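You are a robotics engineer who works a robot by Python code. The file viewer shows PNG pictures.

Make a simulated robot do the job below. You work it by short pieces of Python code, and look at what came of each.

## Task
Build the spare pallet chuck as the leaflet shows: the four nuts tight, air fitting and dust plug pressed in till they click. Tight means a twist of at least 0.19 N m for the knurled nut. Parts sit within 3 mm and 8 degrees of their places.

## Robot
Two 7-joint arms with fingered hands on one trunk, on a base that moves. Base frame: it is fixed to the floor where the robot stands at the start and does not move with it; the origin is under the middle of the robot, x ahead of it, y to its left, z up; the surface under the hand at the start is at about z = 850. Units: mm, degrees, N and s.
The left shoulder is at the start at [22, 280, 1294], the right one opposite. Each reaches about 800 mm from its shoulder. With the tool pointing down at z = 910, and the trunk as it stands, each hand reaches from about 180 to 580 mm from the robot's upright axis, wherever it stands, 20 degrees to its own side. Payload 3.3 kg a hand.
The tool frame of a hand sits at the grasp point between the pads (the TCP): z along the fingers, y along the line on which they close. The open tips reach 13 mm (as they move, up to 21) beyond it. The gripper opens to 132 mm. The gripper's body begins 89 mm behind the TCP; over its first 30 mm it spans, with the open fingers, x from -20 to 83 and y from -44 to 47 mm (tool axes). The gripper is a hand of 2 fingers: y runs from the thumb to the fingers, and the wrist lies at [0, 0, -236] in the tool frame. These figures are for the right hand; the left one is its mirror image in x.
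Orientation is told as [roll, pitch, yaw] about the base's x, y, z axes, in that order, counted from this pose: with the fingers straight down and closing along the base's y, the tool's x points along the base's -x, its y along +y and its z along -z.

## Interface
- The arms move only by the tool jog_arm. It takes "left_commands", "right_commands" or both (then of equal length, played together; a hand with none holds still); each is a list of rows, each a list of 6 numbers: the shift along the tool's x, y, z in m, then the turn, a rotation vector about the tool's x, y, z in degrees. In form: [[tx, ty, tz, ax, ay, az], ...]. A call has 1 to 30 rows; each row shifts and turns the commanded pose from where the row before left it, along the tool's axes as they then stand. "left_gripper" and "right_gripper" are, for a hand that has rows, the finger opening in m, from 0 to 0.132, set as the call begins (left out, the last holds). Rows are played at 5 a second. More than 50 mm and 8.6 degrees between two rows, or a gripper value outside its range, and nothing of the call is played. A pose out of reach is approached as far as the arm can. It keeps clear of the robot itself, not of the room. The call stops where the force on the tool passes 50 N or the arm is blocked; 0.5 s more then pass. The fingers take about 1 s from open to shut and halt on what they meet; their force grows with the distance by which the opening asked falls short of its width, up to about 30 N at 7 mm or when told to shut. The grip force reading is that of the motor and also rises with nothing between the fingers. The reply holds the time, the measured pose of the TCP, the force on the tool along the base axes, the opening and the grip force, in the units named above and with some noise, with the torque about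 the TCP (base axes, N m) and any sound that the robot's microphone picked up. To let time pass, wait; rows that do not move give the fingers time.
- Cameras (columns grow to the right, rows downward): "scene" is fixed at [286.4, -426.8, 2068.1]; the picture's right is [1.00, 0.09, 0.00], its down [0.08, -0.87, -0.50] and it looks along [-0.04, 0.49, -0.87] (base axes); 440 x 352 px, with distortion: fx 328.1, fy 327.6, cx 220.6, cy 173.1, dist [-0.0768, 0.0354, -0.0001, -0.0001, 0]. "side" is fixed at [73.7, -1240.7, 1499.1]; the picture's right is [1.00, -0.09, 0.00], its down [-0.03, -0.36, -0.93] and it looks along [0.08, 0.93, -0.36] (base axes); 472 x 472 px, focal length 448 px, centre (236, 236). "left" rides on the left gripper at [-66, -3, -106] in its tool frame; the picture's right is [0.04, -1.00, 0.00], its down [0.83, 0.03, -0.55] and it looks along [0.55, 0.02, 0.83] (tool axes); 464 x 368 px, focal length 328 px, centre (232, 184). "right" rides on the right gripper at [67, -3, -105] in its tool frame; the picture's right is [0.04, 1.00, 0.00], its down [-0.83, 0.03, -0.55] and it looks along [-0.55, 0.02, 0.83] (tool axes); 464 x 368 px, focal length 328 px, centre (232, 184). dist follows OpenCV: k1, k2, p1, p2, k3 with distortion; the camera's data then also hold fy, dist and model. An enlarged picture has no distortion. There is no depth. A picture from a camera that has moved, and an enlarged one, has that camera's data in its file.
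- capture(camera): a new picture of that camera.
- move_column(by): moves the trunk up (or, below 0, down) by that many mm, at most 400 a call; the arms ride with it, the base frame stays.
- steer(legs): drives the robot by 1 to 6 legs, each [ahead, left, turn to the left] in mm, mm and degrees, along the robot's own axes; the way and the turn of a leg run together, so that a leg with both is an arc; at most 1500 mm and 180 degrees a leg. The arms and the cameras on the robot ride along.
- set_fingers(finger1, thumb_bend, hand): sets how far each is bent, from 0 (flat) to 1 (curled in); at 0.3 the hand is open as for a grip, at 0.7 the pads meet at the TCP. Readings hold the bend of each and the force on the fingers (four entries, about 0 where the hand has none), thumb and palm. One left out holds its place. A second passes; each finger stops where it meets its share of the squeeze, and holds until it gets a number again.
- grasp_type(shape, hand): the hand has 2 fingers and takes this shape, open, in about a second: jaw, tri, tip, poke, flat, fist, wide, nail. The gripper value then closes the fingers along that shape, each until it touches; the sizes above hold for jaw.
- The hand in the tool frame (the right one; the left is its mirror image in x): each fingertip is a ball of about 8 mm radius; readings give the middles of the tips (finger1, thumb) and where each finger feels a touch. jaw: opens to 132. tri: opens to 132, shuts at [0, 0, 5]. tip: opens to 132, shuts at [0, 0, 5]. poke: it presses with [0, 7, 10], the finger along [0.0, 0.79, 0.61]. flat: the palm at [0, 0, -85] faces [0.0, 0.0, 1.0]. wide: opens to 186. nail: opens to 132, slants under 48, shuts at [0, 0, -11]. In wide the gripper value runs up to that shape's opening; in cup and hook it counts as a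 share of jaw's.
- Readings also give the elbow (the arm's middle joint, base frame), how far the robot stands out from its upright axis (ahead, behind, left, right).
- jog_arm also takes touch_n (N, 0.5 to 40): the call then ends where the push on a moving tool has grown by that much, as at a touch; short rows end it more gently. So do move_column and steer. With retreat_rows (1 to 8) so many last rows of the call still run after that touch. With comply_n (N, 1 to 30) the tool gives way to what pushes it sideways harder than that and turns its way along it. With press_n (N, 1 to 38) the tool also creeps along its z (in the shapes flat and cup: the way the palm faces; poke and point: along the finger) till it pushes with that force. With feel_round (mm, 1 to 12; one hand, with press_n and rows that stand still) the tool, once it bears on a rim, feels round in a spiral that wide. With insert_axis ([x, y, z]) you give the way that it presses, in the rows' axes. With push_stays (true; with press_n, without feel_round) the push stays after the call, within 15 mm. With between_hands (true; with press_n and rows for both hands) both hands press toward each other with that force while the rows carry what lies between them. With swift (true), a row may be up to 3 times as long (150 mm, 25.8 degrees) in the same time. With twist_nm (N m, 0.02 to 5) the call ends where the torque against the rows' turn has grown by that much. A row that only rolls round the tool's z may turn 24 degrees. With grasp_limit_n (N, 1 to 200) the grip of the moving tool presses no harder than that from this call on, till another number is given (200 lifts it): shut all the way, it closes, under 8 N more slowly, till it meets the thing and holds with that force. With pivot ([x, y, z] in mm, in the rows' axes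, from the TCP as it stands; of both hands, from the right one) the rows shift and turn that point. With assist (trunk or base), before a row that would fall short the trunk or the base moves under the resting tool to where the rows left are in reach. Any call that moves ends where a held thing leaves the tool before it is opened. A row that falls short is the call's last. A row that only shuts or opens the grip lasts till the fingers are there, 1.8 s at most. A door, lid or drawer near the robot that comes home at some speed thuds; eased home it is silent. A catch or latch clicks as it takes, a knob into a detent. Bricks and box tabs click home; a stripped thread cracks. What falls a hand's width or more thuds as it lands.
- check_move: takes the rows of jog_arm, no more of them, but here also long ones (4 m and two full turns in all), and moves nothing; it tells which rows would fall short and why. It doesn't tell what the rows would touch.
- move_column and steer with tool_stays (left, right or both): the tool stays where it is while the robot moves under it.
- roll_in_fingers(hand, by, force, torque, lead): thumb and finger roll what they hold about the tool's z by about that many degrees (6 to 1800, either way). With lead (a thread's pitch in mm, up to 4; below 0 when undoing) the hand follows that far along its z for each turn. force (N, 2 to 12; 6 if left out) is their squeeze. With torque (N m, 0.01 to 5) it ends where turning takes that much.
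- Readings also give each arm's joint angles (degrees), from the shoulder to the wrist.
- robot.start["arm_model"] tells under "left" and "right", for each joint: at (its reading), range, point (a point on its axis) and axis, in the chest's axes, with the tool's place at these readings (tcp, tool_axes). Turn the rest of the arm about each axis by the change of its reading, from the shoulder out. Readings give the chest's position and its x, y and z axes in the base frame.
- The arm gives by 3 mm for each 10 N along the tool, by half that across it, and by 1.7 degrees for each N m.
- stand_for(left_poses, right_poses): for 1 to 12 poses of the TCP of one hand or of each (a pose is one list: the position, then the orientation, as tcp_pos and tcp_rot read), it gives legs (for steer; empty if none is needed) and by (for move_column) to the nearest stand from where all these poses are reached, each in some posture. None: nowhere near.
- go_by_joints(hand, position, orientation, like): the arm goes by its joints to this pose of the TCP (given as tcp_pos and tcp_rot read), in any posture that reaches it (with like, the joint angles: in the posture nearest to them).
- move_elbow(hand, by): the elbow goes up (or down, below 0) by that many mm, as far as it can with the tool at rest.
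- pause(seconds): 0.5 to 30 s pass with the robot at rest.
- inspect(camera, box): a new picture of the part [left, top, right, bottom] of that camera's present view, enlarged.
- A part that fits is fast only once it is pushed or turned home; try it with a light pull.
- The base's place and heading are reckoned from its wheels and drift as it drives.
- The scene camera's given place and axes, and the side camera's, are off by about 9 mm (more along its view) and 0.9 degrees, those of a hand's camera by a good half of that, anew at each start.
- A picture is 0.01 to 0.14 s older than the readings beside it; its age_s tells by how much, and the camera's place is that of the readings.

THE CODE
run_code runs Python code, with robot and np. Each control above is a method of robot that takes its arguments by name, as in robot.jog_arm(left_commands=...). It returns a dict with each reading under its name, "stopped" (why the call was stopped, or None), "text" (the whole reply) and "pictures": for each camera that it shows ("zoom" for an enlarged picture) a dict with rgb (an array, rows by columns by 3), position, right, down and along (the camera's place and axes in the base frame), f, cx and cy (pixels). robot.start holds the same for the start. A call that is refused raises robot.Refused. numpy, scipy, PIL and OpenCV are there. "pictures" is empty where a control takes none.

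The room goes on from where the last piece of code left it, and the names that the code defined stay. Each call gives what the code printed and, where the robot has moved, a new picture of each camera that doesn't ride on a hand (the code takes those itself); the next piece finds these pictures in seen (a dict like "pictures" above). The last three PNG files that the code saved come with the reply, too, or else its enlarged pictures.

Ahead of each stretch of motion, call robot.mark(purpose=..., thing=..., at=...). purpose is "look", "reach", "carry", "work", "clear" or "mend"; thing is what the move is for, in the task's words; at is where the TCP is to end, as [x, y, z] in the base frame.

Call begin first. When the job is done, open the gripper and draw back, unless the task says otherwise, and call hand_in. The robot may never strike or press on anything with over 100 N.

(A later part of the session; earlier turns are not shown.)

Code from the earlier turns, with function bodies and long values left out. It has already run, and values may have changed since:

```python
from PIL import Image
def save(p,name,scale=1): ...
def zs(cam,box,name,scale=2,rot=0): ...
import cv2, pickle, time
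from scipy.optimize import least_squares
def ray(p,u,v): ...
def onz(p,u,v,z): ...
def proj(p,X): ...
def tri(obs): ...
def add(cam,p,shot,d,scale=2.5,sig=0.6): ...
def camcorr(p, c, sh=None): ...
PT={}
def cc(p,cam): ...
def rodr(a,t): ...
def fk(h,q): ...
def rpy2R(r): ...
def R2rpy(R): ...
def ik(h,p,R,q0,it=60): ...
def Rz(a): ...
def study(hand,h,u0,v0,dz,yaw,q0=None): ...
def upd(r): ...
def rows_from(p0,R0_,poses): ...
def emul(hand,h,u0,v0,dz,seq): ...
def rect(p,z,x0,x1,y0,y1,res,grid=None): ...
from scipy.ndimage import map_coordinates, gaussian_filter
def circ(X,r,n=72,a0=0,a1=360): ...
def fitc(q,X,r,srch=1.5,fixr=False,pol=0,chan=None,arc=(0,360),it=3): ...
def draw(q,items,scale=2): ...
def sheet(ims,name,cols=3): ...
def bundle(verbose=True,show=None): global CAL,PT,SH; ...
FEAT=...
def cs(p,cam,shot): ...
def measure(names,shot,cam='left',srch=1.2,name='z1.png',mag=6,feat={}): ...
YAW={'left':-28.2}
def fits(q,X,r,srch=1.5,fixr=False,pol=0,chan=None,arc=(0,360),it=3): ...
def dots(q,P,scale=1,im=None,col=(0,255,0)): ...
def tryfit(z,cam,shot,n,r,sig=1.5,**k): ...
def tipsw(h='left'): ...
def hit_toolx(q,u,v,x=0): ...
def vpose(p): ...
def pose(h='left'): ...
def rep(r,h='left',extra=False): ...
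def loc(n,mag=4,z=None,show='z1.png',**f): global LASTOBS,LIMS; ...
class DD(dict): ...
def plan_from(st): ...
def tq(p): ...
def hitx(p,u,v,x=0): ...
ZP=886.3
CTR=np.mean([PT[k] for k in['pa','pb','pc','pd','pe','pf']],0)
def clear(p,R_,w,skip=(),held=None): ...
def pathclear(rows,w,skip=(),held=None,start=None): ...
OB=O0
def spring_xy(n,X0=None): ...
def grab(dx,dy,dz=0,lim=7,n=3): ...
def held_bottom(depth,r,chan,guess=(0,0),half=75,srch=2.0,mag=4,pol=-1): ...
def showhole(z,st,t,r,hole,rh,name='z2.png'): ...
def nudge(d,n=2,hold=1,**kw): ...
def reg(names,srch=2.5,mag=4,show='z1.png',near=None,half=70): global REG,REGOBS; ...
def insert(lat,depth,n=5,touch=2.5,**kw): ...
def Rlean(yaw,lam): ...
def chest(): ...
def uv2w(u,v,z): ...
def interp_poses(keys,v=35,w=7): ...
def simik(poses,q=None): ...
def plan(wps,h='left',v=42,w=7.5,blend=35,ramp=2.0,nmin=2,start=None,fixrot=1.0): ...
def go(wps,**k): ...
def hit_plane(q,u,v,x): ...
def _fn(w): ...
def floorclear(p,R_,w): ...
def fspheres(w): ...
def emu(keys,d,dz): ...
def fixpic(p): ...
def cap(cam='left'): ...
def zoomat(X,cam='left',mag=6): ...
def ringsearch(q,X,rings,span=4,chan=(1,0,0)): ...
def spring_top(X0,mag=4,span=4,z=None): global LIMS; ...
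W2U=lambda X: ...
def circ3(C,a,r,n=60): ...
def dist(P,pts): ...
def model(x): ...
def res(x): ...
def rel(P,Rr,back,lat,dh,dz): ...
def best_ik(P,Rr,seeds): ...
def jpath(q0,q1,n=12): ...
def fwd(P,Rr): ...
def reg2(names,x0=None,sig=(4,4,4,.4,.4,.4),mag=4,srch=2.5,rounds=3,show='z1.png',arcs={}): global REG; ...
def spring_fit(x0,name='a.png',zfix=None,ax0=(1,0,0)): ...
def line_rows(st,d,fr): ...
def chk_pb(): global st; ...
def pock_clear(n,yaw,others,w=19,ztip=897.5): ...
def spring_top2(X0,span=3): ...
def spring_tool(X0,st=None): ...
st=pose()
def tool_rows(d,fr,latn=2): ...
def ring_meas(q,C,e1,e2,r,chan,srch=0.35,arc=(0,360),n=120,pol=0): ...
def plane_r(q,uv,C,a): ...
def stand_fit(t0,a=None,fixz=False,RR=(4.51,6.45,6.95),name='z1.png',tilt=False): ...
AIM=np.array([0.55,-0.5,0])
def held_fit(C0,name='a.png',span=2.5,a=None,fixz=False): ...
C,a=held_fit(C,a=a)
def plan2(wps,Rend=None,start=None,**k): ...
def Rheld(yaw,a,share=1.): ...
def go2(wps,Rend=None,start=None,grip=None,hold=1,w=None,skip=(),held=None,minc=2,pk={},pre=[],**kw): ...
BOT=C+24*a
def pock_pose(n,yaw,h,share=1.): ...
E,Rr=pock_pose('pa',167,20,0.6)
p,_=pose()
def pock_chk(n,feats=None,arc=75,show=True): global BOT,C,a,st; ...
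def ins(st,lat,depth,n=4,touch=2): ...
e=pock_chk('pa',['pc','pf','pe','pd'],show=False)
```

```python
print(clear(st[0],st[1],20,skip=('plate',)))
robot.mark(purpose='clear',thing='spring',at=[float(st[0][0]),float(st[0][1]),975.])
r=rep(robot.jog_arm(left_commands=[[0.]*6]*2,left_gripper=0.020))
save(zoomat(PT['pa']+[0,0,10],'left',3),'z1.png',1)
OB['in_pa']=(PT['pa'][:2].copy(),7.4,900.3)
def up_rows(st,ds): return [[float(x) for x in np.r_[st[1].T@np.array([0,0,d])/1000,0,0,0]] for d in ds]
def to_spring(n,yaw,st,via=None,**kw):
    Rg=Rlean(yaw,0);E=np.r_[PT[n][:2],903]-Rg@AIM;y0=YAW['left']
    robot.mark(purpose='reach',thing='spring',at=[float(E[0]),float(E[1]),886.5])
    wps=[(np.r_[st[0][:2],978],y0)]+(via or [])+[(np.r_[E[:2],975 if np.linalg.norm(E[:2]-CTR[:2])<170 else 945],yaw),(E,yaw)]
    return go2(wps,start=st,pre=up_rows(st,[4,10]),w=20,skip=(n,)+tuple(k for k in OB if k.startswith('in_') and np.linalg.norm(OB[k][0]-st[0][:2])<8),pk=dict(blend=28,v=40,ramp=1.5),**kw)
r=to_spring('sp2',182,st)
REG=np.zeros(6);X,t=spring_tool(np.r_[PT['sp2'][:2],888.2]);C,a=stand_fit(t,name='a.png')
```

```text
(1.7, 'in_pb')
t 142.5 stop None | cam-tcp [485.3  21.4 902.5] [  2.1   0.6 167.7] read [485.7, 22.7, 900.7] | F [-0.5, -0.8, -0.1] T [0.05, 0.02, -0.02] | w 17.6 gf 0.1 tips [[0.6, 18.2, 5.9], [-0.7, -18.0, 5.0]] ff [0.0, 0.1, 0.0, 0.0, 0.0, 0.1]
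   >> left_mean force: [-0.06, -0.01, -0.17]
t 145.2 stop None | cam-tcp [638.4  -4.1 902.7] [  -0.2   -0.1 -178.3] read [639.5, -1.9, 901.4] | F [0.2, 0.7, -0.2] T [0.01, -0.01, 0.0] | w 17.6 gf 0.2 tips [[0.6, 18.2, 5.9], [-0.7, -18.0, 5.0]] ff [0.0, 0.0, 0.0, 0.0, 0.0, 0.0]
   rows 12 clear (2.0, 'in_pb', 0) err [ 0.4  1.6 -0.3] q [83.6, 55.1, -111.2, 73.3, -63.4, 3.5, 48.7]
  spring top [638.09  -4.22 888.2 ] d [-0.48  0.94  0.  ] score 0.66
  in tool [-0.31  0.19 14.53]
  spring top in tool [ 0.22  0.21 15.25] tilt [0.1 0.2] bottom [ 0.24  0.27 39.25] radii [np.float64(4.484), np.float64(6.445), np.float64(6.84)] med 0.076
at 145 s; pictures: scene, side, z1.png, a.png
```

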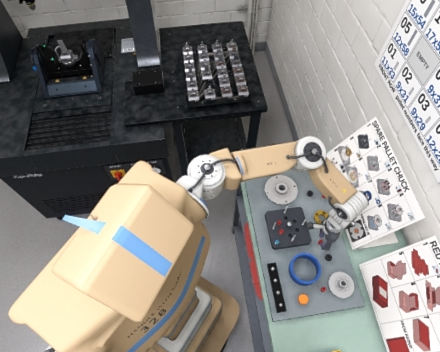

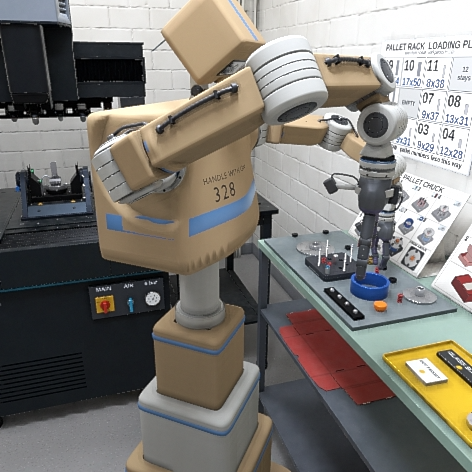

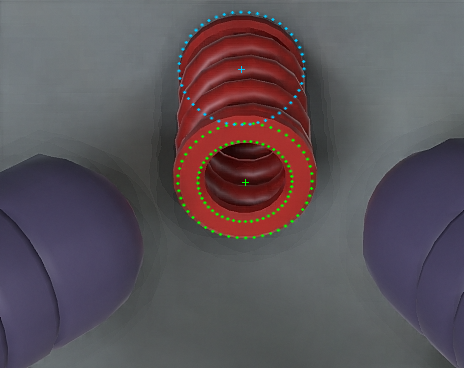

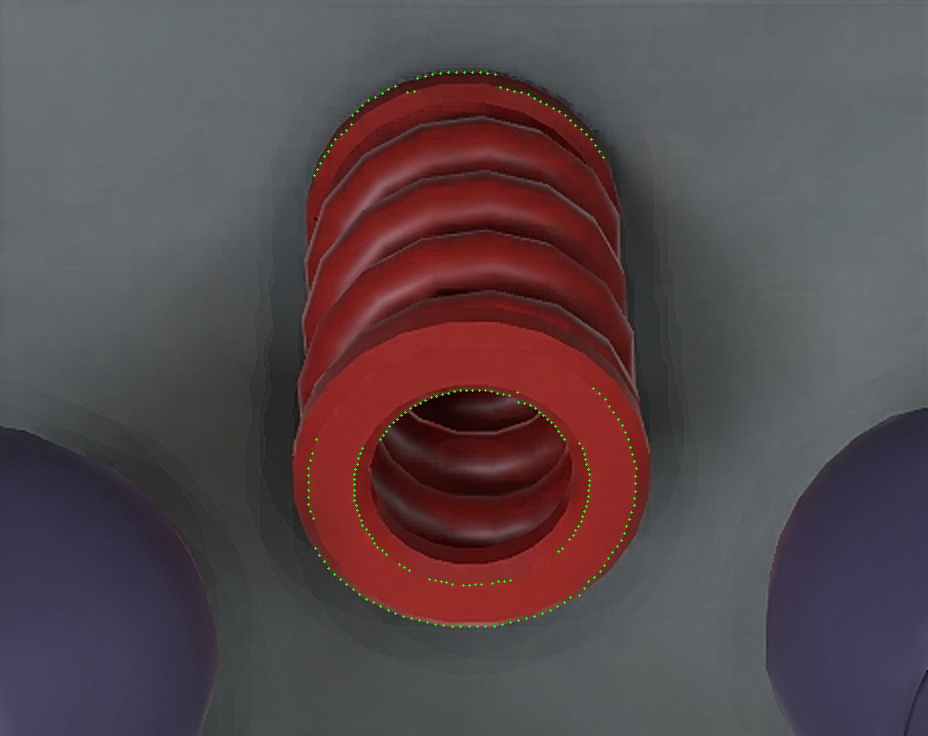

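```python
def ring_meas2(q,im,C,e1,e2,r,srch,arcs,n=40,pol=0):
    a=np.radians(np.concatenate([np.linspace(x,y,n) for x,y in arcs]));N=np.cos(a)[:,None]*e1+np.sin(a)[:,None]*e2;s=np.linspace(-srch,srch,29);m=len(a)
    P=C+N[:,None]*(r+s)[None,:,None];uv=proj(q,P.reshape(-1,3))-0.5
    V=map_coordinates(im,[uv[:,1],uv[:,0]],order=1,mode='nearest').reshape(m,-1);G=np.gradient(V,axis=1);g=np.abs(G) if pol==0 else np.maximum(pol*G,0)
    j=g.argmax(1);gm=g.max(1);wv=np.maximum(g-0.6*gm[:,None],0)*(np.abs(np.arange(29)[None]-j[:,None])<7);off=(wv*s).sum(1)/np.maximum(wv.sum(1),1e-9)
    ok=(gm>0.3*np.median(gm))&(j>1)&(j<27)
    return proj(q,C+N*(r+off)[:,None])[ok]
SR=dict(ri=4.0,ro=6.45,rs=6.95)
def sfit(t0,a=None,tilt=False,name='a.png',foot=True,zprior=None):
    p,R_=pose();a0=R_.T@np.array([0,0,-1.]) if a is None else np.array(a,float);a=a0.copy()
    z=zoomat(p+R_@(np.array(t0)+a*9),'left',5);q=tq(z);I0=np.asarray(z['rgb']).astype(float)
    imR=gaussian_filter(I0[...,0],0.8);imC=gaussian_filter((I0[...,0]-I0[...,1:].mean(-1))/(I0.sum(-1)+25),0.8)
    C,_=ringsearch(q,t0,[(4.35,0),(6.5,0)],2.0)
    for it in range(4):
        e1=np.cross([0,1,0],a);e1/=np.linalg.norm(e1);e2=np.cross(a,e1);sr=0.45 if it<2 else 0.25
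        E=[(0.5,SR['ri'],imR,[(0,175),(180,355)],1,sr),(0,SR['ro'],imC,[(-35,35)],-1,sr),(0.5,SR['rs'],imC,[(72,100),(-100,-72)],-1,sr)]
        if foot: E.append((23.5,SR['rs'],imC,[(115,245)],-1,1.3 if it<2 else 0.5))
        U=[ring_meas2(q,im,C+dp*a,e1,e2,r_,s_,ar,pol=pl,n=20 if r_==SR['rs'] and dp<1 else 40) for dp,r_,im,ar,pl,s_ in E]
        def ax(x): b=a0+np.r_[x[3:5],0]*tilt;return b/np.linalg.norm(b)
        f=lambda x:np.concatenate([plane_r(q,u,x[:3]+e[0]*ax(x),ax(x))-(e[1] if k else x[5]) for k,(u,e) in enumerate(zip(U,E))]+[x[3:5]*0.01,[(x[5]-SR['ri'])*0.3],[0 if zprior is None else (x[2]-zprior)*0.1]])
        s=least_squares(f,np.r_[C,(a-a0)[:2],SR['ri']],loss='cauchy',f_scale=0.06);C=s.x[:3];a=ax(s.x)
    I=cv2.resize(I0.astype('uint8'),None,fx=2,fy=2,interpolation=cv2.INTER_CUBIC)
    for u,v in np.vstack(U)*2: cv2.circle(I,(int(u),int(v)),1,(0,255,0),-1)
    Image.fromarray(I).save(name)
    print('  spring top in tool',C.round(2),'tilt',np.degrees(a[:2]).round(1),'foot',(C+24*a).round(2),'ri %.3f'%s.x[5],'n',[len(u) for u in U],'med %.3f'%np.median(np.abs(s.fun)))
    return C,a
C,a=sfit(t);_=sfit(t,foot=False,name='z2.png');_=sfit(t,tilt=True,name='z2.png')
st=reg2(['n1','cg1','cg2','cg3','cg4','pe','pd'],sig=(2,2,1,.1,.1,.15),show=None);X,t2=spring_tool(X,st)
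```

```text
spring top in tool [ 0.25  0.19 15.58] tilt [0.1 0.2] foot [ 0.27  0.25 39.58] ri 3.988 n [79, 34, 40, 40] med 0.036
  spring top in tool [-0.48  0.18 14.45] tilt [0.1 0.2] foot [-0.46  0.24 38.45] ri 3.951 n [78, 37, 40] med 0.016
  spring top in tool [-0.4   0.18 14.6 ] tilt [0.7 0.2] foot [-0.1   0.26 38.6 ] ri 3.943 n [78, 38, 40, 40] med 0.018
  reg ['cg1', 'cg4'] [ 0.28 -1.01  0.96  0.01 -0.02 -0.03] rms 0.45
  spring top [639.03  -5.24 888.2 ] d [ 0.94 -1.02  0.  ] score 0.66
  in tool [ 0.3   0.2  15.51]
at 145 s; pictures: a.png, z2.png, z1.png
```

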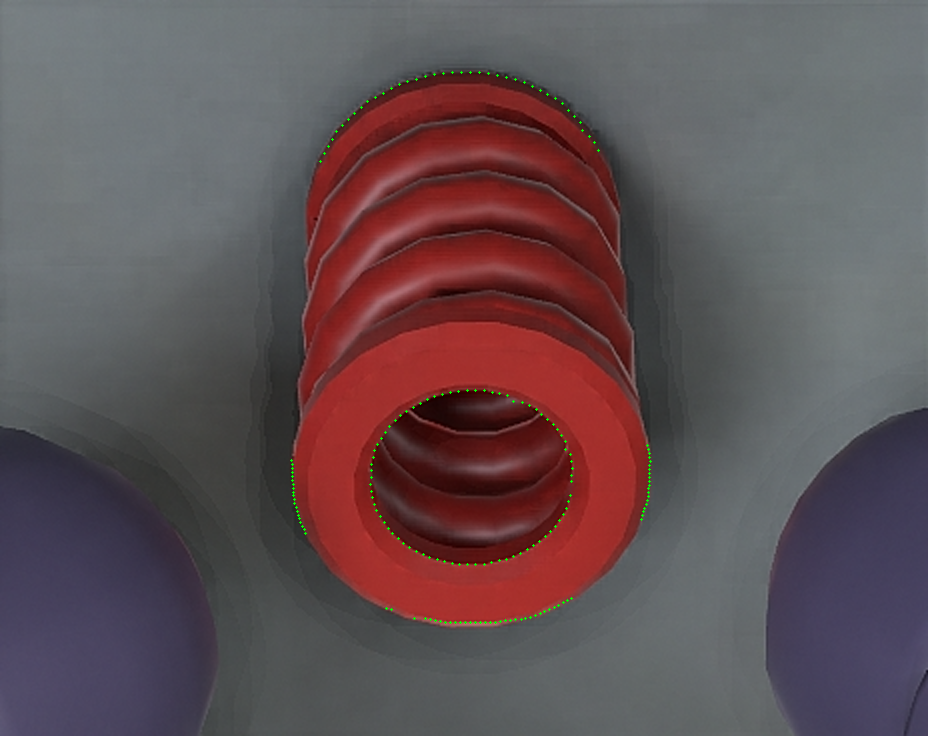

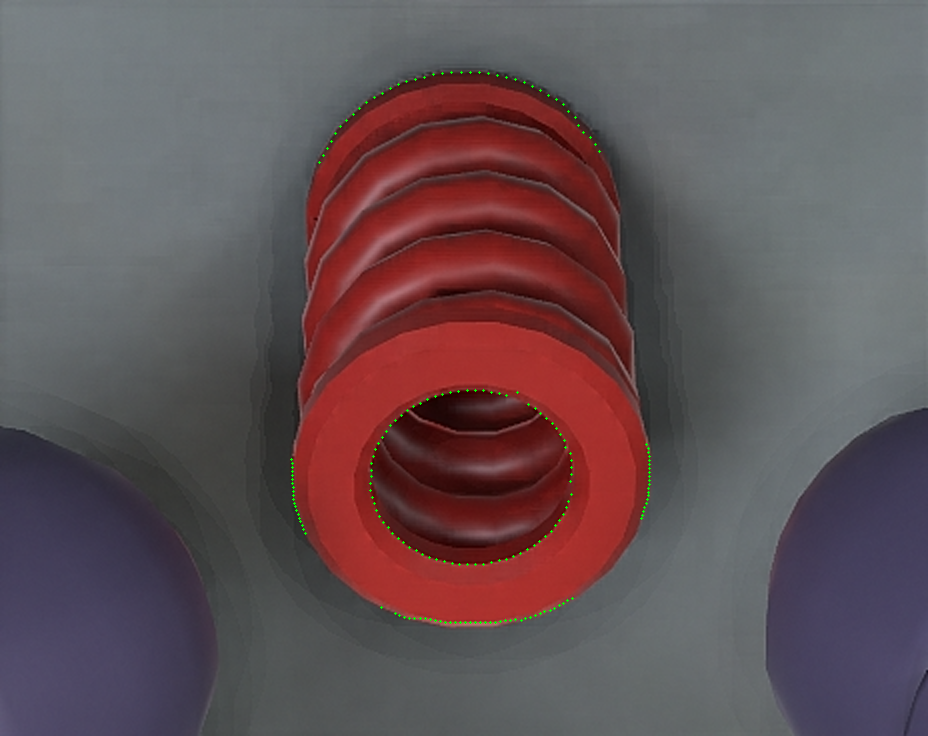

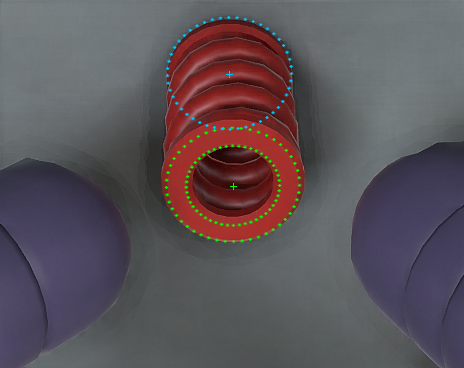

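```python
SR=dict(ri=3.99,ro=6.51,rs=7.0);AIM=np.array([0.6,0.0,0]);X2=X
def down_to_spring(t,X0,grip=22,ztop=-1.5):
    d=[t[0]-AIM[0],t[1]-AIM[1],t[2]-ztop]
    kw={} if grip is None else dict(left_gripper=grip/1000)
    r=rep(robot.jog_arm(left_commands=tool_rows(d,[1,3,5,4,2])+[[0.]*6],**kw))
    assert r['stopped'] is None
    global REG;REG=np.zeros(6);X,t=spring_tool(X0);return sfit(t)
C,a=down_to_spring([0.28,0.2,15.5],X2)
```

```text
t 146.5 stop None | cam-tcp [637.1  -3.1 886.2] [  -0.2   -0.2 -178.3] read [637.9, -3.2, 884.7] | F [-0.2, 0.4, 0.1] T [0.01, -0.02, -0.03] | w 19.5 gf 0.0 tips [[0.5, 19.5, 6.0], [0.2, -19.1, 4.7]] ff [0.1, 0.1, 0.1, 0.1, 0.1, 0.0]
  spring top [637.51  -2.06 888.2 ] d [-1.52  3.18  0.  ] score 0.73
  in tool [ 0.43 -1.08 -2.  ]
  spring top in tool [ 0.74 -1.09 -1.4 ] tilt [0.2 0.2] foot [ 0.81 -1.02 22.6 ] ri 4.001 n [80, 40, 40, 40] med 0.016
at 147 s; pictures: scene, side, z1.png, a.png
```

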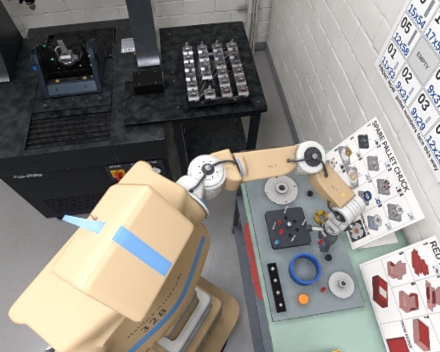

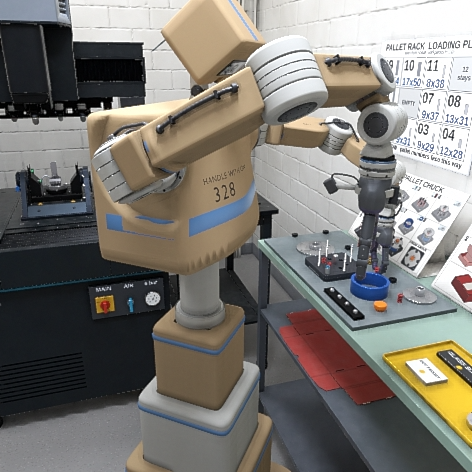

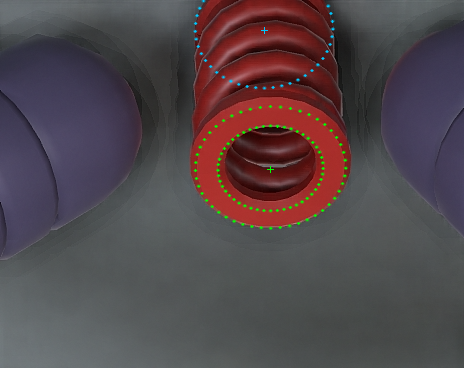

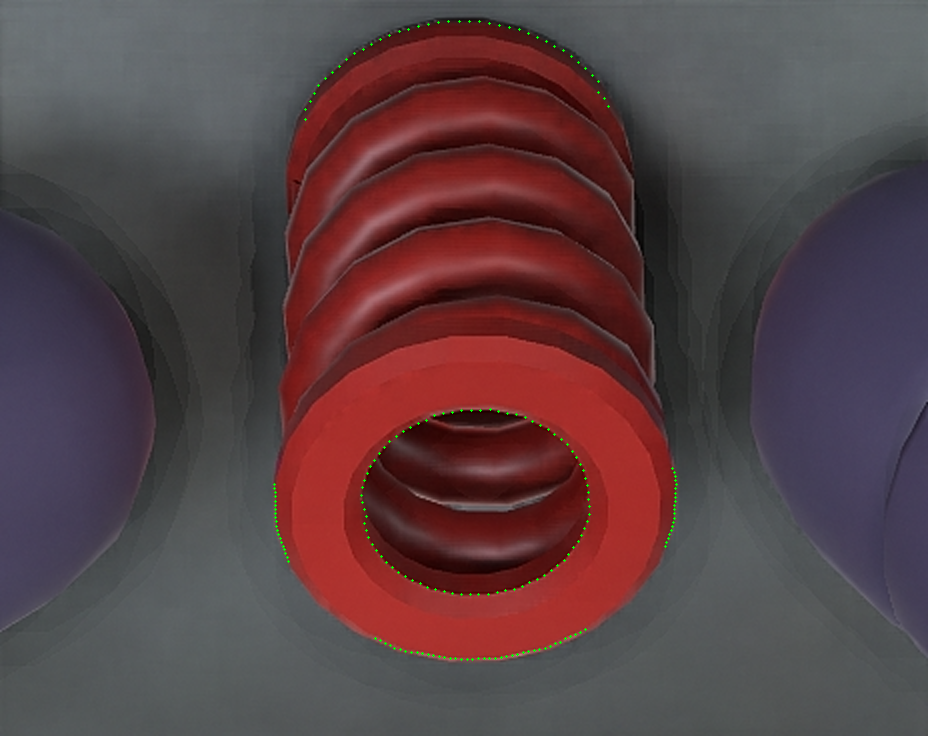

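```python
def close_spring(C):
    r=rep(robot.jog_arm(left_commands=[[0.]*6]*2,left_gripper=0,grasp_limit_n=2.5))
    assert r['stopped'] is None and r['left_gripper_width']>7
    return sfit(C+[0,0.7,0],a=(0,0,1),tilt=True)
C,a=close_spring(C)
```

```text
t 147.5 stop None | cam-tcp [637.3  -3.2 886.4] [  -0.1   -0.1 -178.3] read [638.1, -3.3, 884.9] | F [0.0, -0.3, -0.2] T [0.02, -0.03, -0.04] | w 9.7 gf 2.4 tips [[0.0, 12.8, 5.3], [0.1, -13.1, 4.6]] ff [2.8, 0.0, 0.0, 0.1, 2.7, 0.1]
   >> left_mean force: [0.06, -0.2, -0.13]
   >> left_touch: [[-0.8, 6.9, 5.1], [0.6, -8.0, 4.7]]
  spring top in tool [ 0.81 -0.27 -2.48] tilt [ 0.5 -1.7] foot [ 1.01 -0.99 21.5 ] ri 3.991 n [80, 40, 40, 40] med 0.017
at 148 s; pictures: scene, side, a.png
```

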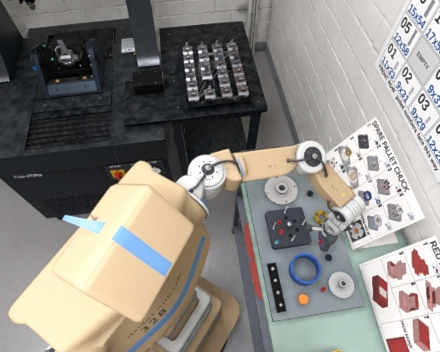

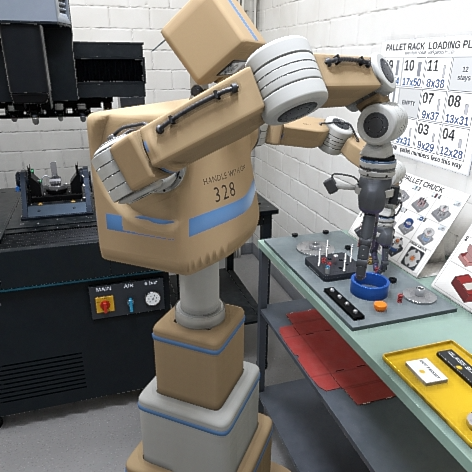

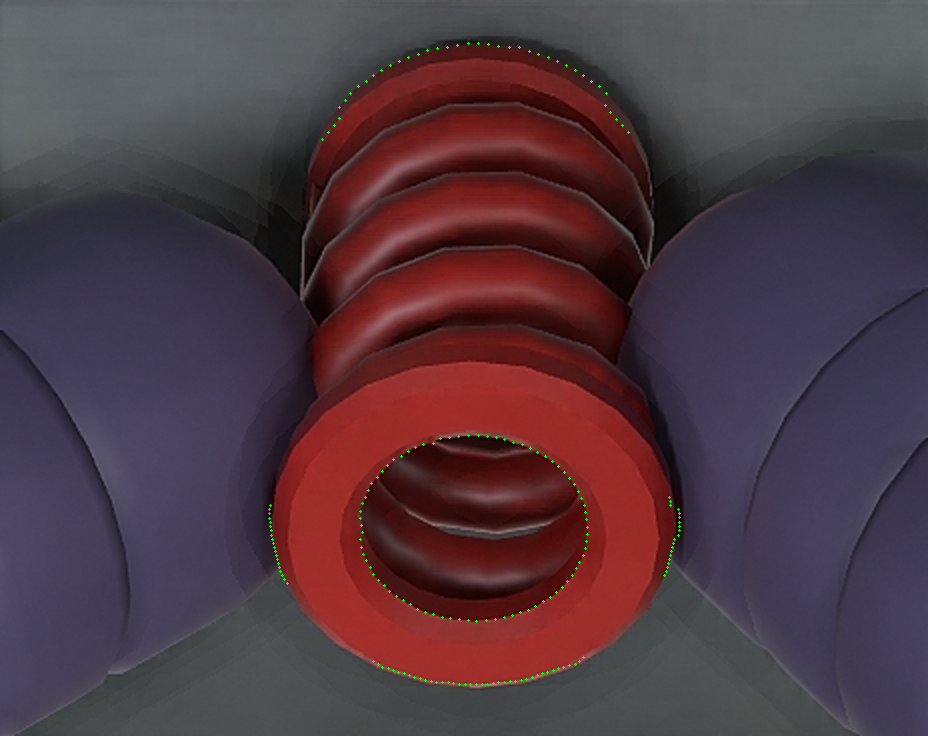

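```python
def pock_chk(n,feats=None,arc=75,fit=True):
    global st,C,a,BOT
    if fit: C,a=sfit(C,a=a,tilt=True,name='z2.png');BOT=C+24*a
    y=YAW['left']
    feats=feats or [k for k in ['pa','pb','pc','pd','pe','pf'] if 'in_'+k not in OB]
    obs=[];x=np.zeros(6)
    st=reg3(feats,arcs={n:(y-arc,y+arc)})
    e=st[0]+st[1]@BOT-PT[n];print('  foot-hole world',e.round(2),'tool',(st[1].T@e).round(2),'axis',(st[1]@a).round(3))
    z=zoomat(PT[n],'left',3);showhole(z,st,BOT,7,PT[n],7.75,'a.png');return e
FEAT['sN']=FEAT['sL']=FEAT['sF']=FEAT['sR']={'r':1.8,'srch':0.9}
def reg3(feats,arcs={},show='z1.png',sig=(2,2,1,.1,.1,.12)): return reg2(feats,sig=sig,arcs=arcs,show=show)
def carry_spring(name,n,yaw,h=14,share=0.7,via=None):
    global BOT;BOT=C+24*a;OB.pop(name,None)
    E,Rr=pock_pose(n,yaw,h,share);p,R_=pose();y0=YAW['left']
    robot.mark(purpose='carry',thing='spring',at=[float(x) for x in pock_pose(n,yaw,-5,share)[0]])
    far=np.linalg.norm(p[:2]-CTR[:2])>150
    w0=np.r_[p[:2]+(E[:2]-p[:2])*0.1,960] if far else np.r_[p[:2],980]
    return go2([(w0,y0+(yaw-y0)*0.1)]+(via or [])+[(np.r_[E[:2],986],yaw),(E,yaw)],Rr,pre=up_rows((p,R_),[3,9]),held=(7,22),pk=dict(blend=26,v=38,ramp=1.5),minc=4,w=10)
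r=carry_spring('sp2','pe',192)
e=pock_chk('pe')
```

```text
t 149.9 stop None | cam-tcp [546.2  29.5 922.6] [   1.3   -0.4 -168.1] read [547.5, 31.4, 920.5] | F [-0.4, -0.9, 0.5] T [0.01, 0.0, -0.02] | w 9.6 gf 2.5 tips [[0.0, 12.8, 5.3], [0.1, -13.1, 4.6]] ff [2.6, 0.1, 0.0, 0.0, 2.6, 0.0]
   >> left_touch: [[-0.8, 6.6, 5.1], [0.7, -5.9, 5.2]]
   rows 11 clear (14.6, 'sF', 8) err [-2.8 -3.6  0.8] q [87.2, 73.9, -113.3, 104.2, -63.6, -6.3, 67.8]
  spring top in tool [ 0.84  0.1  -2.42] tilt [ 0.5 -2.9] foot [ 1.06 -1.11 21.55] ri 3.995 n [80, 35, 40, 40] med 0.020
  reg ['pc', 'pd', 'pe', 'pf'] [ 1.39 -1.35 -0.82 -0.   -0.02 -0.04] rms 0.44
  foot-hole world [-1.33 -4.87 13.97] tool [ -2.39   4.81 -13.85] axis [-0.003  0.028 -1.   ]
at 150 s; pictures: scene, side, z2.png, z1.png, a.png
```

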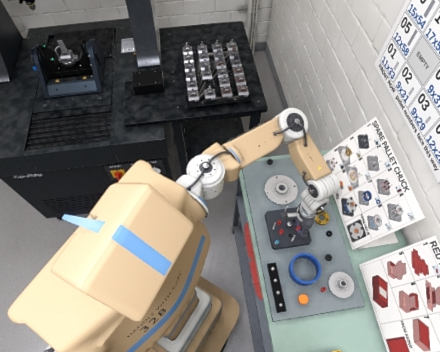

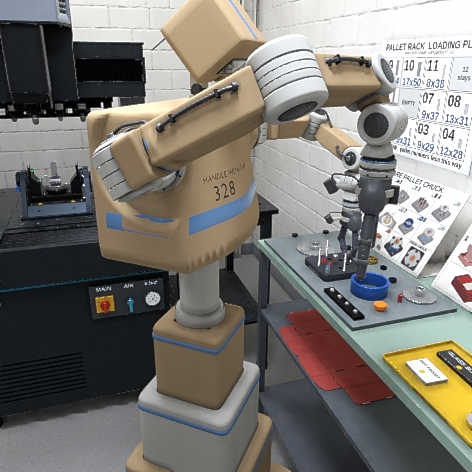

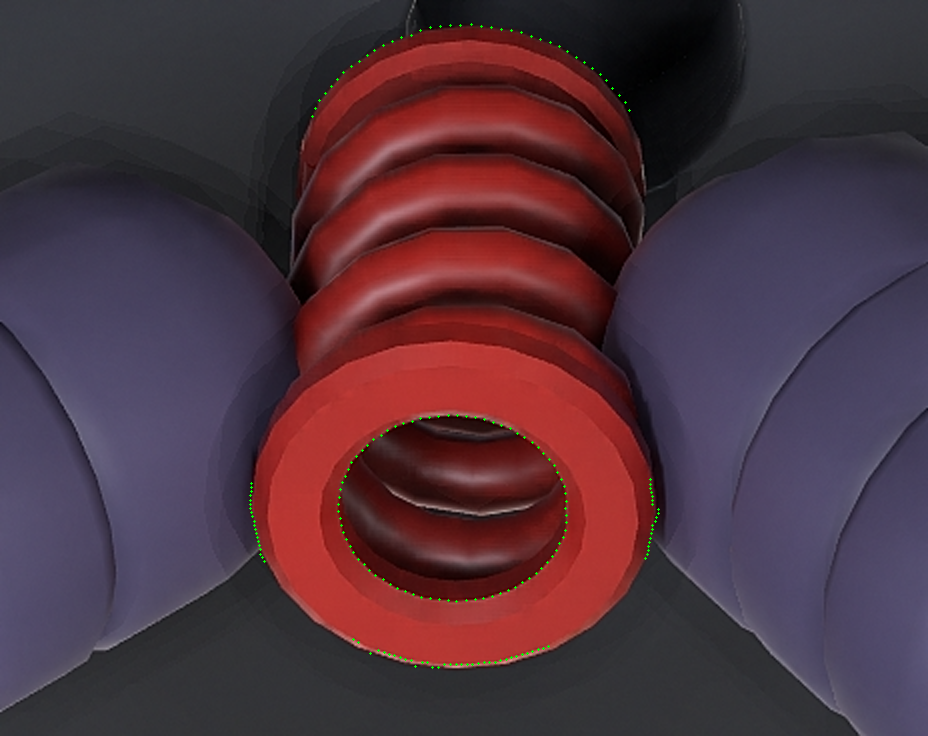

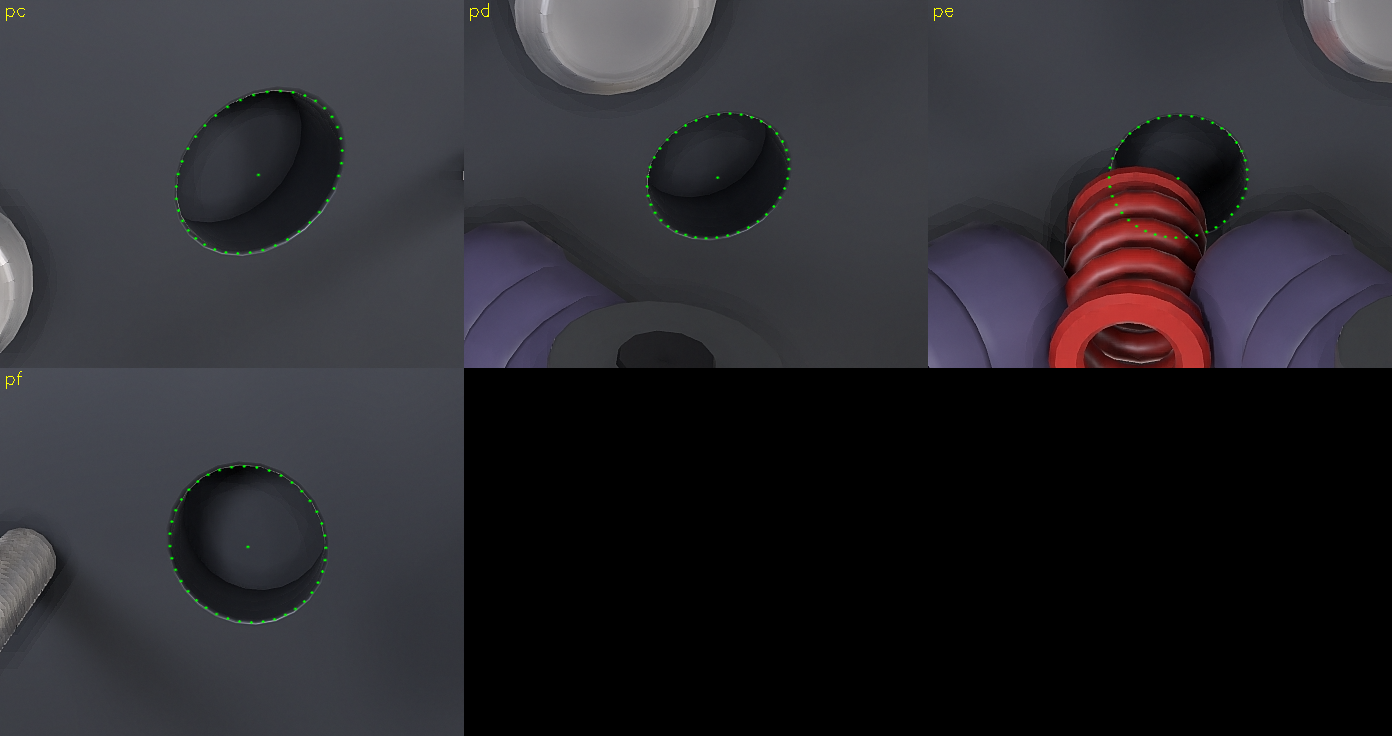

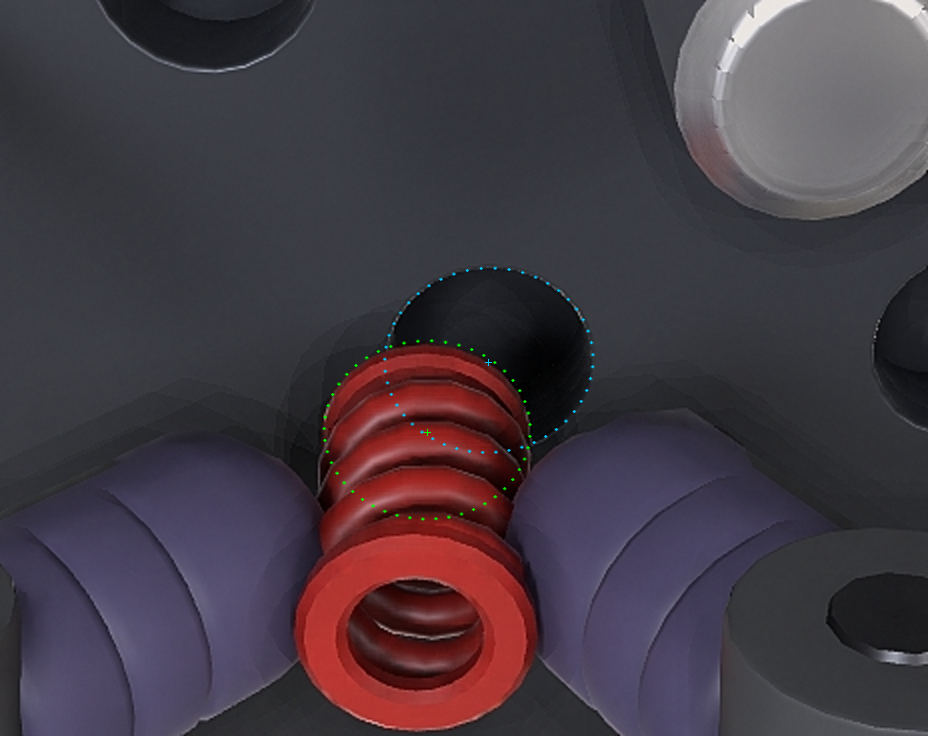

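```python
def to_rim(e,h=1.6,k=0.9):
    r=rep(robot.jog_arm(left_commands=line_rows(st,[-k*e[0],-k*e[1],h-e[2]],[2,5,5,2])+[[0.]*6]));assert r['stopped'] is None
to_rim(e);e=pock_chk('pe')
```

```text
t 151.1 stop None | cam-tcp [549.3  35.8 911.1] [   1.4   -0.4 -168.1] read [550.0, 36.2, 906.5] | F [0.0, -0.2, -0.1] T [0.01, 0.01, -0.01] | w 9.6 gf 2.6 tips [[0.0, 12.8, 5.3], [0.1, -13.1, 4.6]] ff [2.5, 0.0, 0.1, 0.0, 2.4, 0.0]
   >> left_touch: [[-1.1, 7.2, 4.5], [0.9, -5.8, 4.9]]
  spring top in tool [ 0.74  0.1  -2.56] tilt [ 0.4 -2.8] foot [ 0.92 -1.06 21.41] ri 3.991 n [80, 35, 40, 40] med 0.022
  reg ['pc', 'pd', 'pe', 'pf'] [ 0.88 -1.57 -1.56 -0.01 -0.02 -0.02] rms 0.59
  foot-hole world [1.17 1.11 1.87] tool [ 1.36 -0.8  -1.9 ] axis [-0.004  0.023 -1.   ]
at 151 s; pictures: scene, side, z2.png, z1.png, a.png
```

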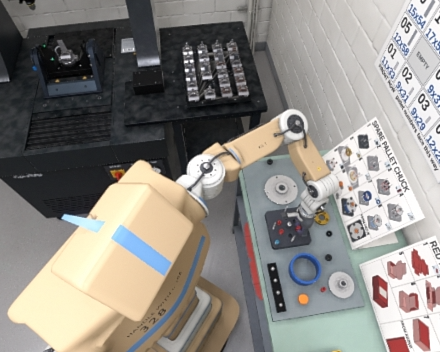

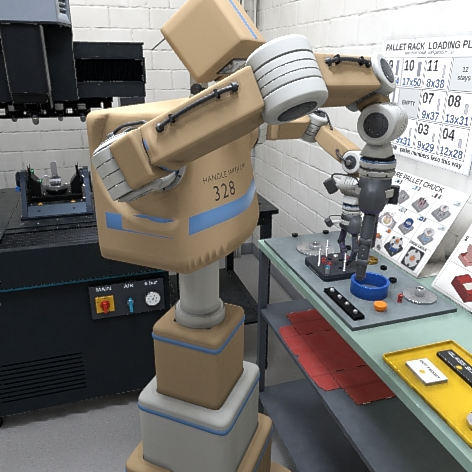

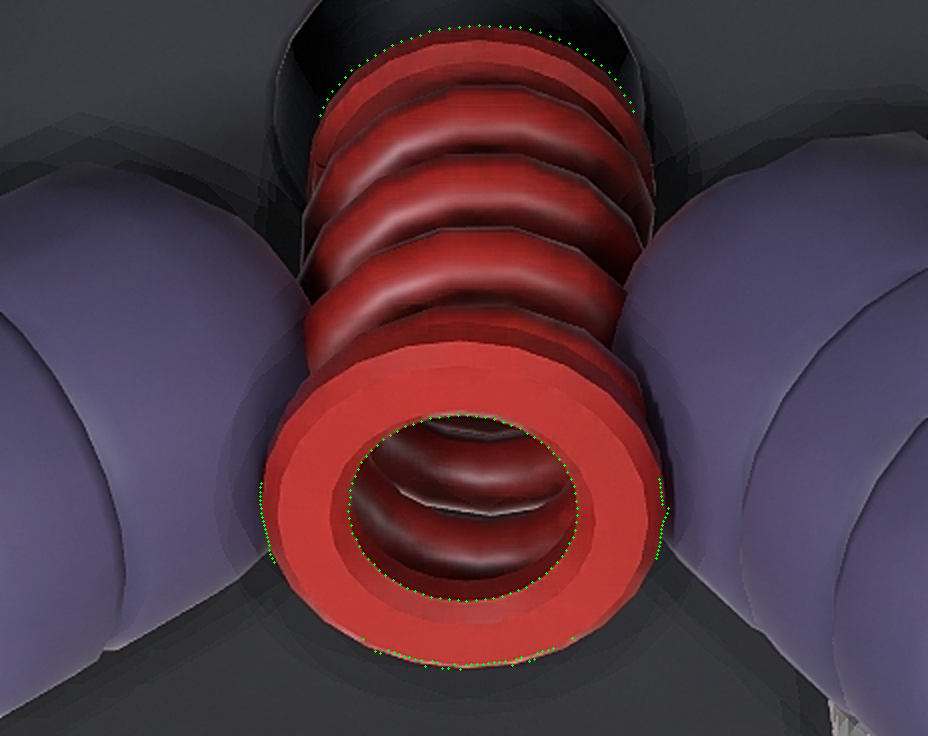

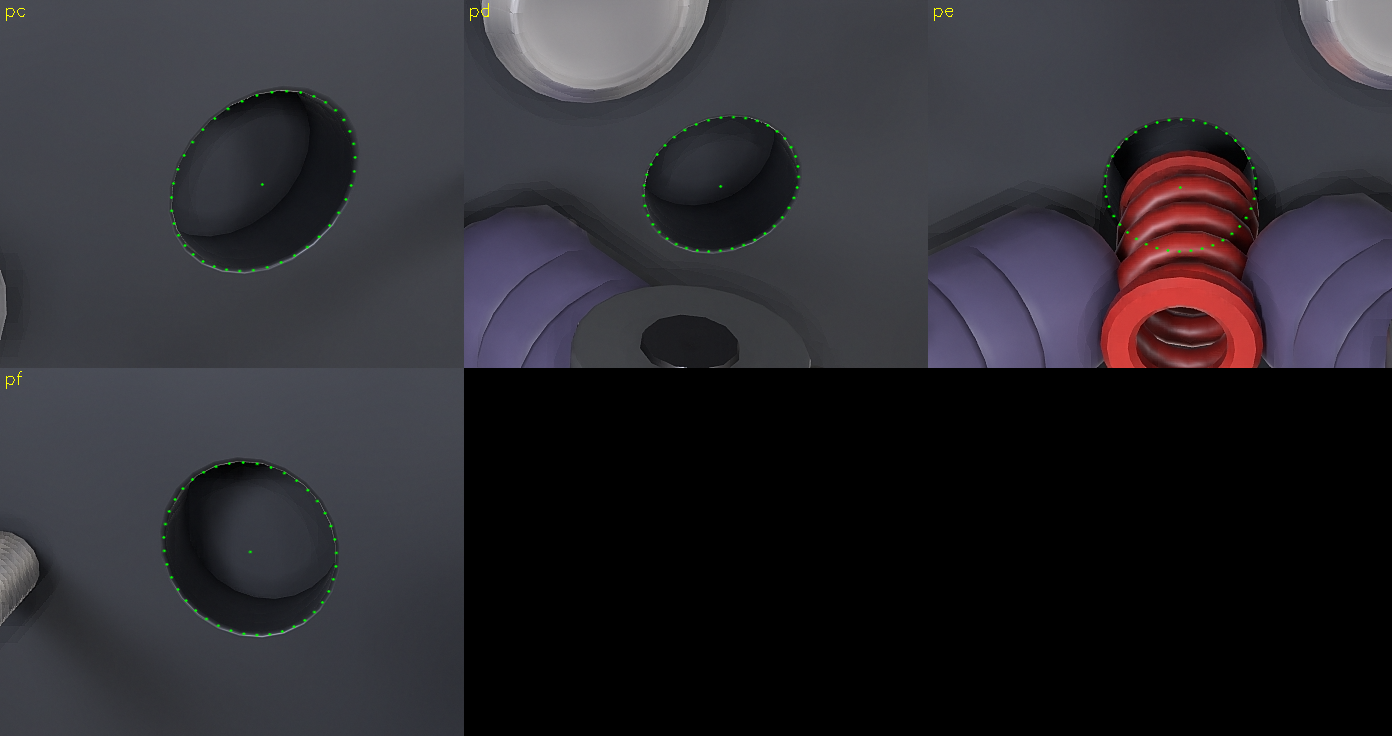

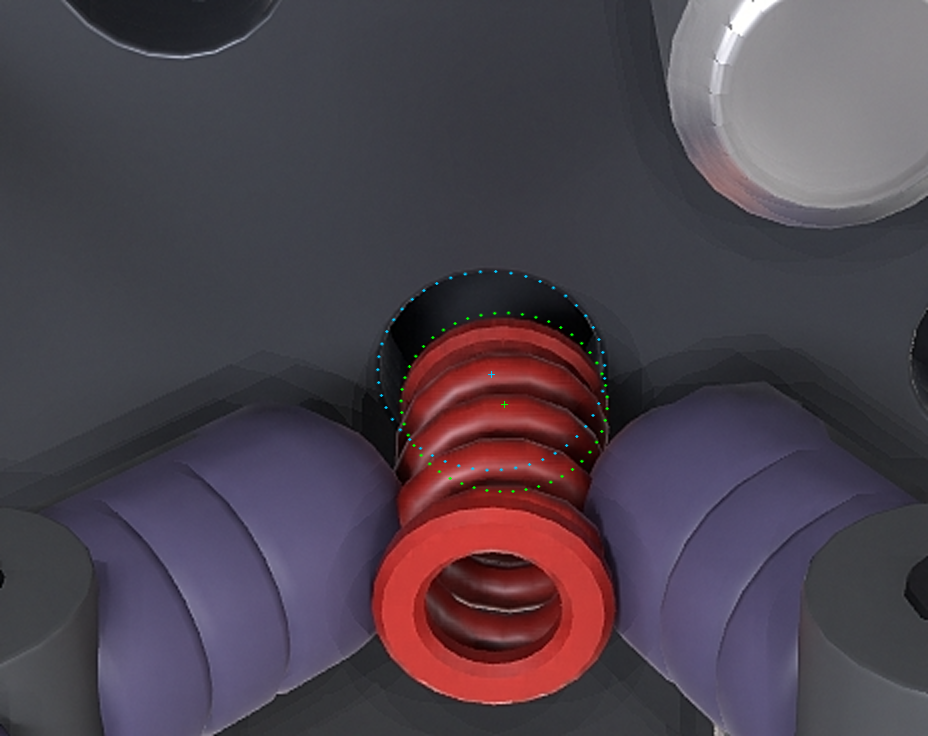

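```python
def trim(e,k=0.6,h=0.8):
    r=rep(robot.jog_arm(left_commands=line_rows(st,[-k*e[0],-k*e[1],min(0,h-e[2])],[1])+[[0.]*6]));assert r['stopped'] is None
trim(e);e=pock_chk('pe',fit=False)
```

```text
t 151.6 stop None | cam-tcp [548.5  33.5 909. ] [   1.5   -0.3 -168. ] read [548.7, 35.0, 905.9] | F [0.4, -0.3, -0.4] T [-0.01, 0.02, 0.04] | w 9.6 gf 2.5 tips [[0.0, 12.8, 5.3], [0.1, -13.1, 4.6]] ff [2.5, 0.0, 0.1, 0.0, 2.5, 0.1]
   >> left_touch: [[-1.0, 6.7, 5.0], [1.2, -5.2, 5.2]]
  reg ['pc', 'pd', 'pe', 'pf'] [ 1.23 -0.46 -0.83 -0.   -0.02 -0.06] rms 0.78
  foot-hole world [ 0.73 -0.14  0.51] tool [ 0.69  0.3  -0.51] axis [-0.002  0.022 -1.   ]
at 152 s; pictures: scene, side, z1.png, a.png
```

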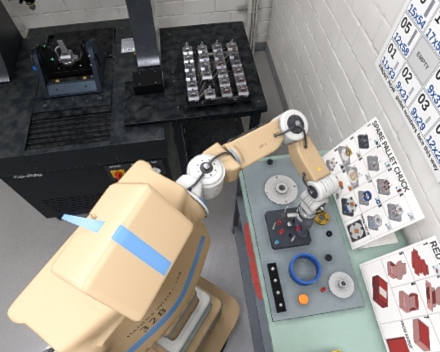

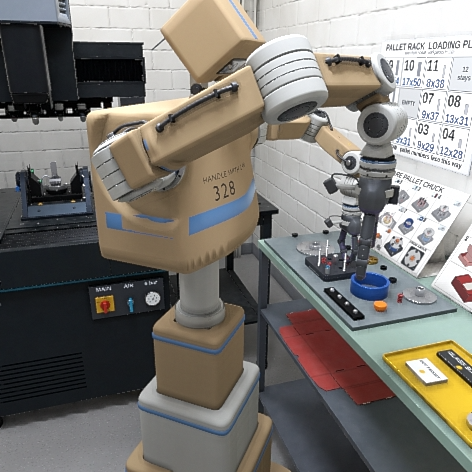

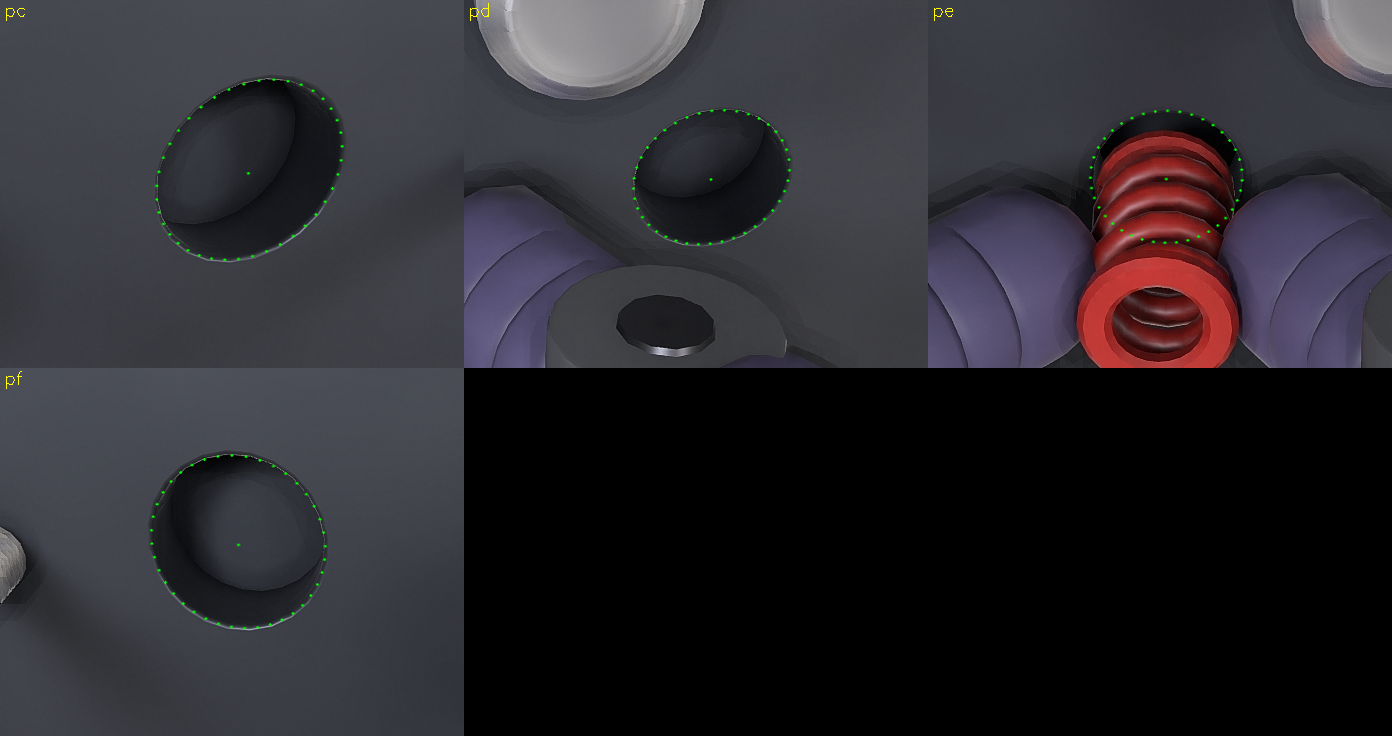

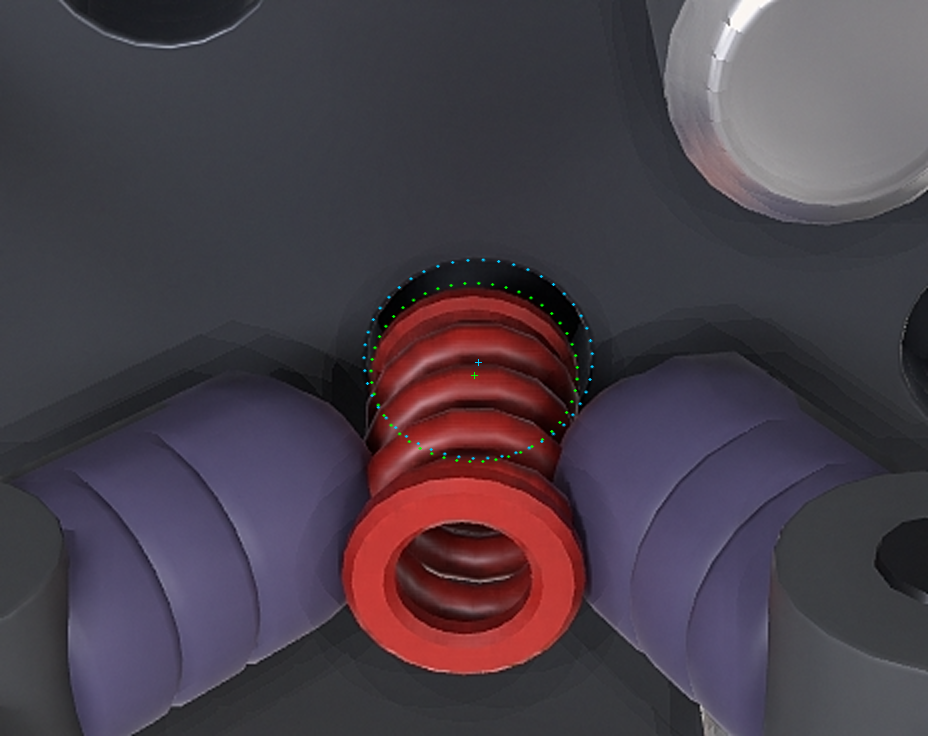

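```python
def ins(st,lat,depth,n=4,touch=2):
    rows=[[float(x) for x in np.r_[st[1].T@np.r_[lat[:2],-0.3]/1000,0,0,0]]]+[[float(x) for x in np.r_[st[1].T@np.array([0,0,-(depth-0.3)/n])/1000,0,0,0]]]*n
    return rep(robot.jog_arm(left_commands=rows,touch_n=touch))
def in_chk(n,feats=None):
    global st
    feats=feats or [k for k in ['pa','pb','pc','pd','pe','pf'] if 'in_'+k not in OB and k!=n]
    st=reg3(feats,show=None) if feats else pose()
    C2,a2=sfit(C,a=a,foot=False,name='z2.png');T=st[0]+st[1]@C2;print('  top-hole',(T-PT[n]).round(2),'depth %.1f'%(24-(T[2]-ZP)))
    save(zoomat(PT[n]+[0,0,8],'left',3),'a.png',2)
r=ins(st,-0.5*e,6.5);in_chk('pe')
```

```text
t 153.1 stop None | cam-tcp [550.2  34.  901.1] [   1.6   -0.4 -168.1] read [550.0, 38.0, 899.4] | F [0.3, 0.4, -0.2] T [-0.03, 0.04, 0.04] | w 9.6 gf 2.9 tips [[0.0, 12.8, 5.3], [0.1, -13.1, 4.6]] ff [2.5, 0.0, 0.0, 0.0, 2.5, 0.1]
   >> left_touch: [[-1.2, 6.7, 5.3], [1.6, -5.5, 4.6]]
  reg ['pc', 'pd', 'pf'] [-0.06 -0.62 -0.01  0.02 -0.01 -0.14] rms 0.49
  spring top in tool [ 0.53  0.09 -2.84] tilt [ 0.4 -2.8] foot [ 0.72 -1.06 21.13] ri 3.978 n [80, 35, 40] med 0.020
  top-hole [ 0.94 -0.39 17.64] depth 6.4
at 153 s; pictures: scene, side, z2.png, a.png
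```

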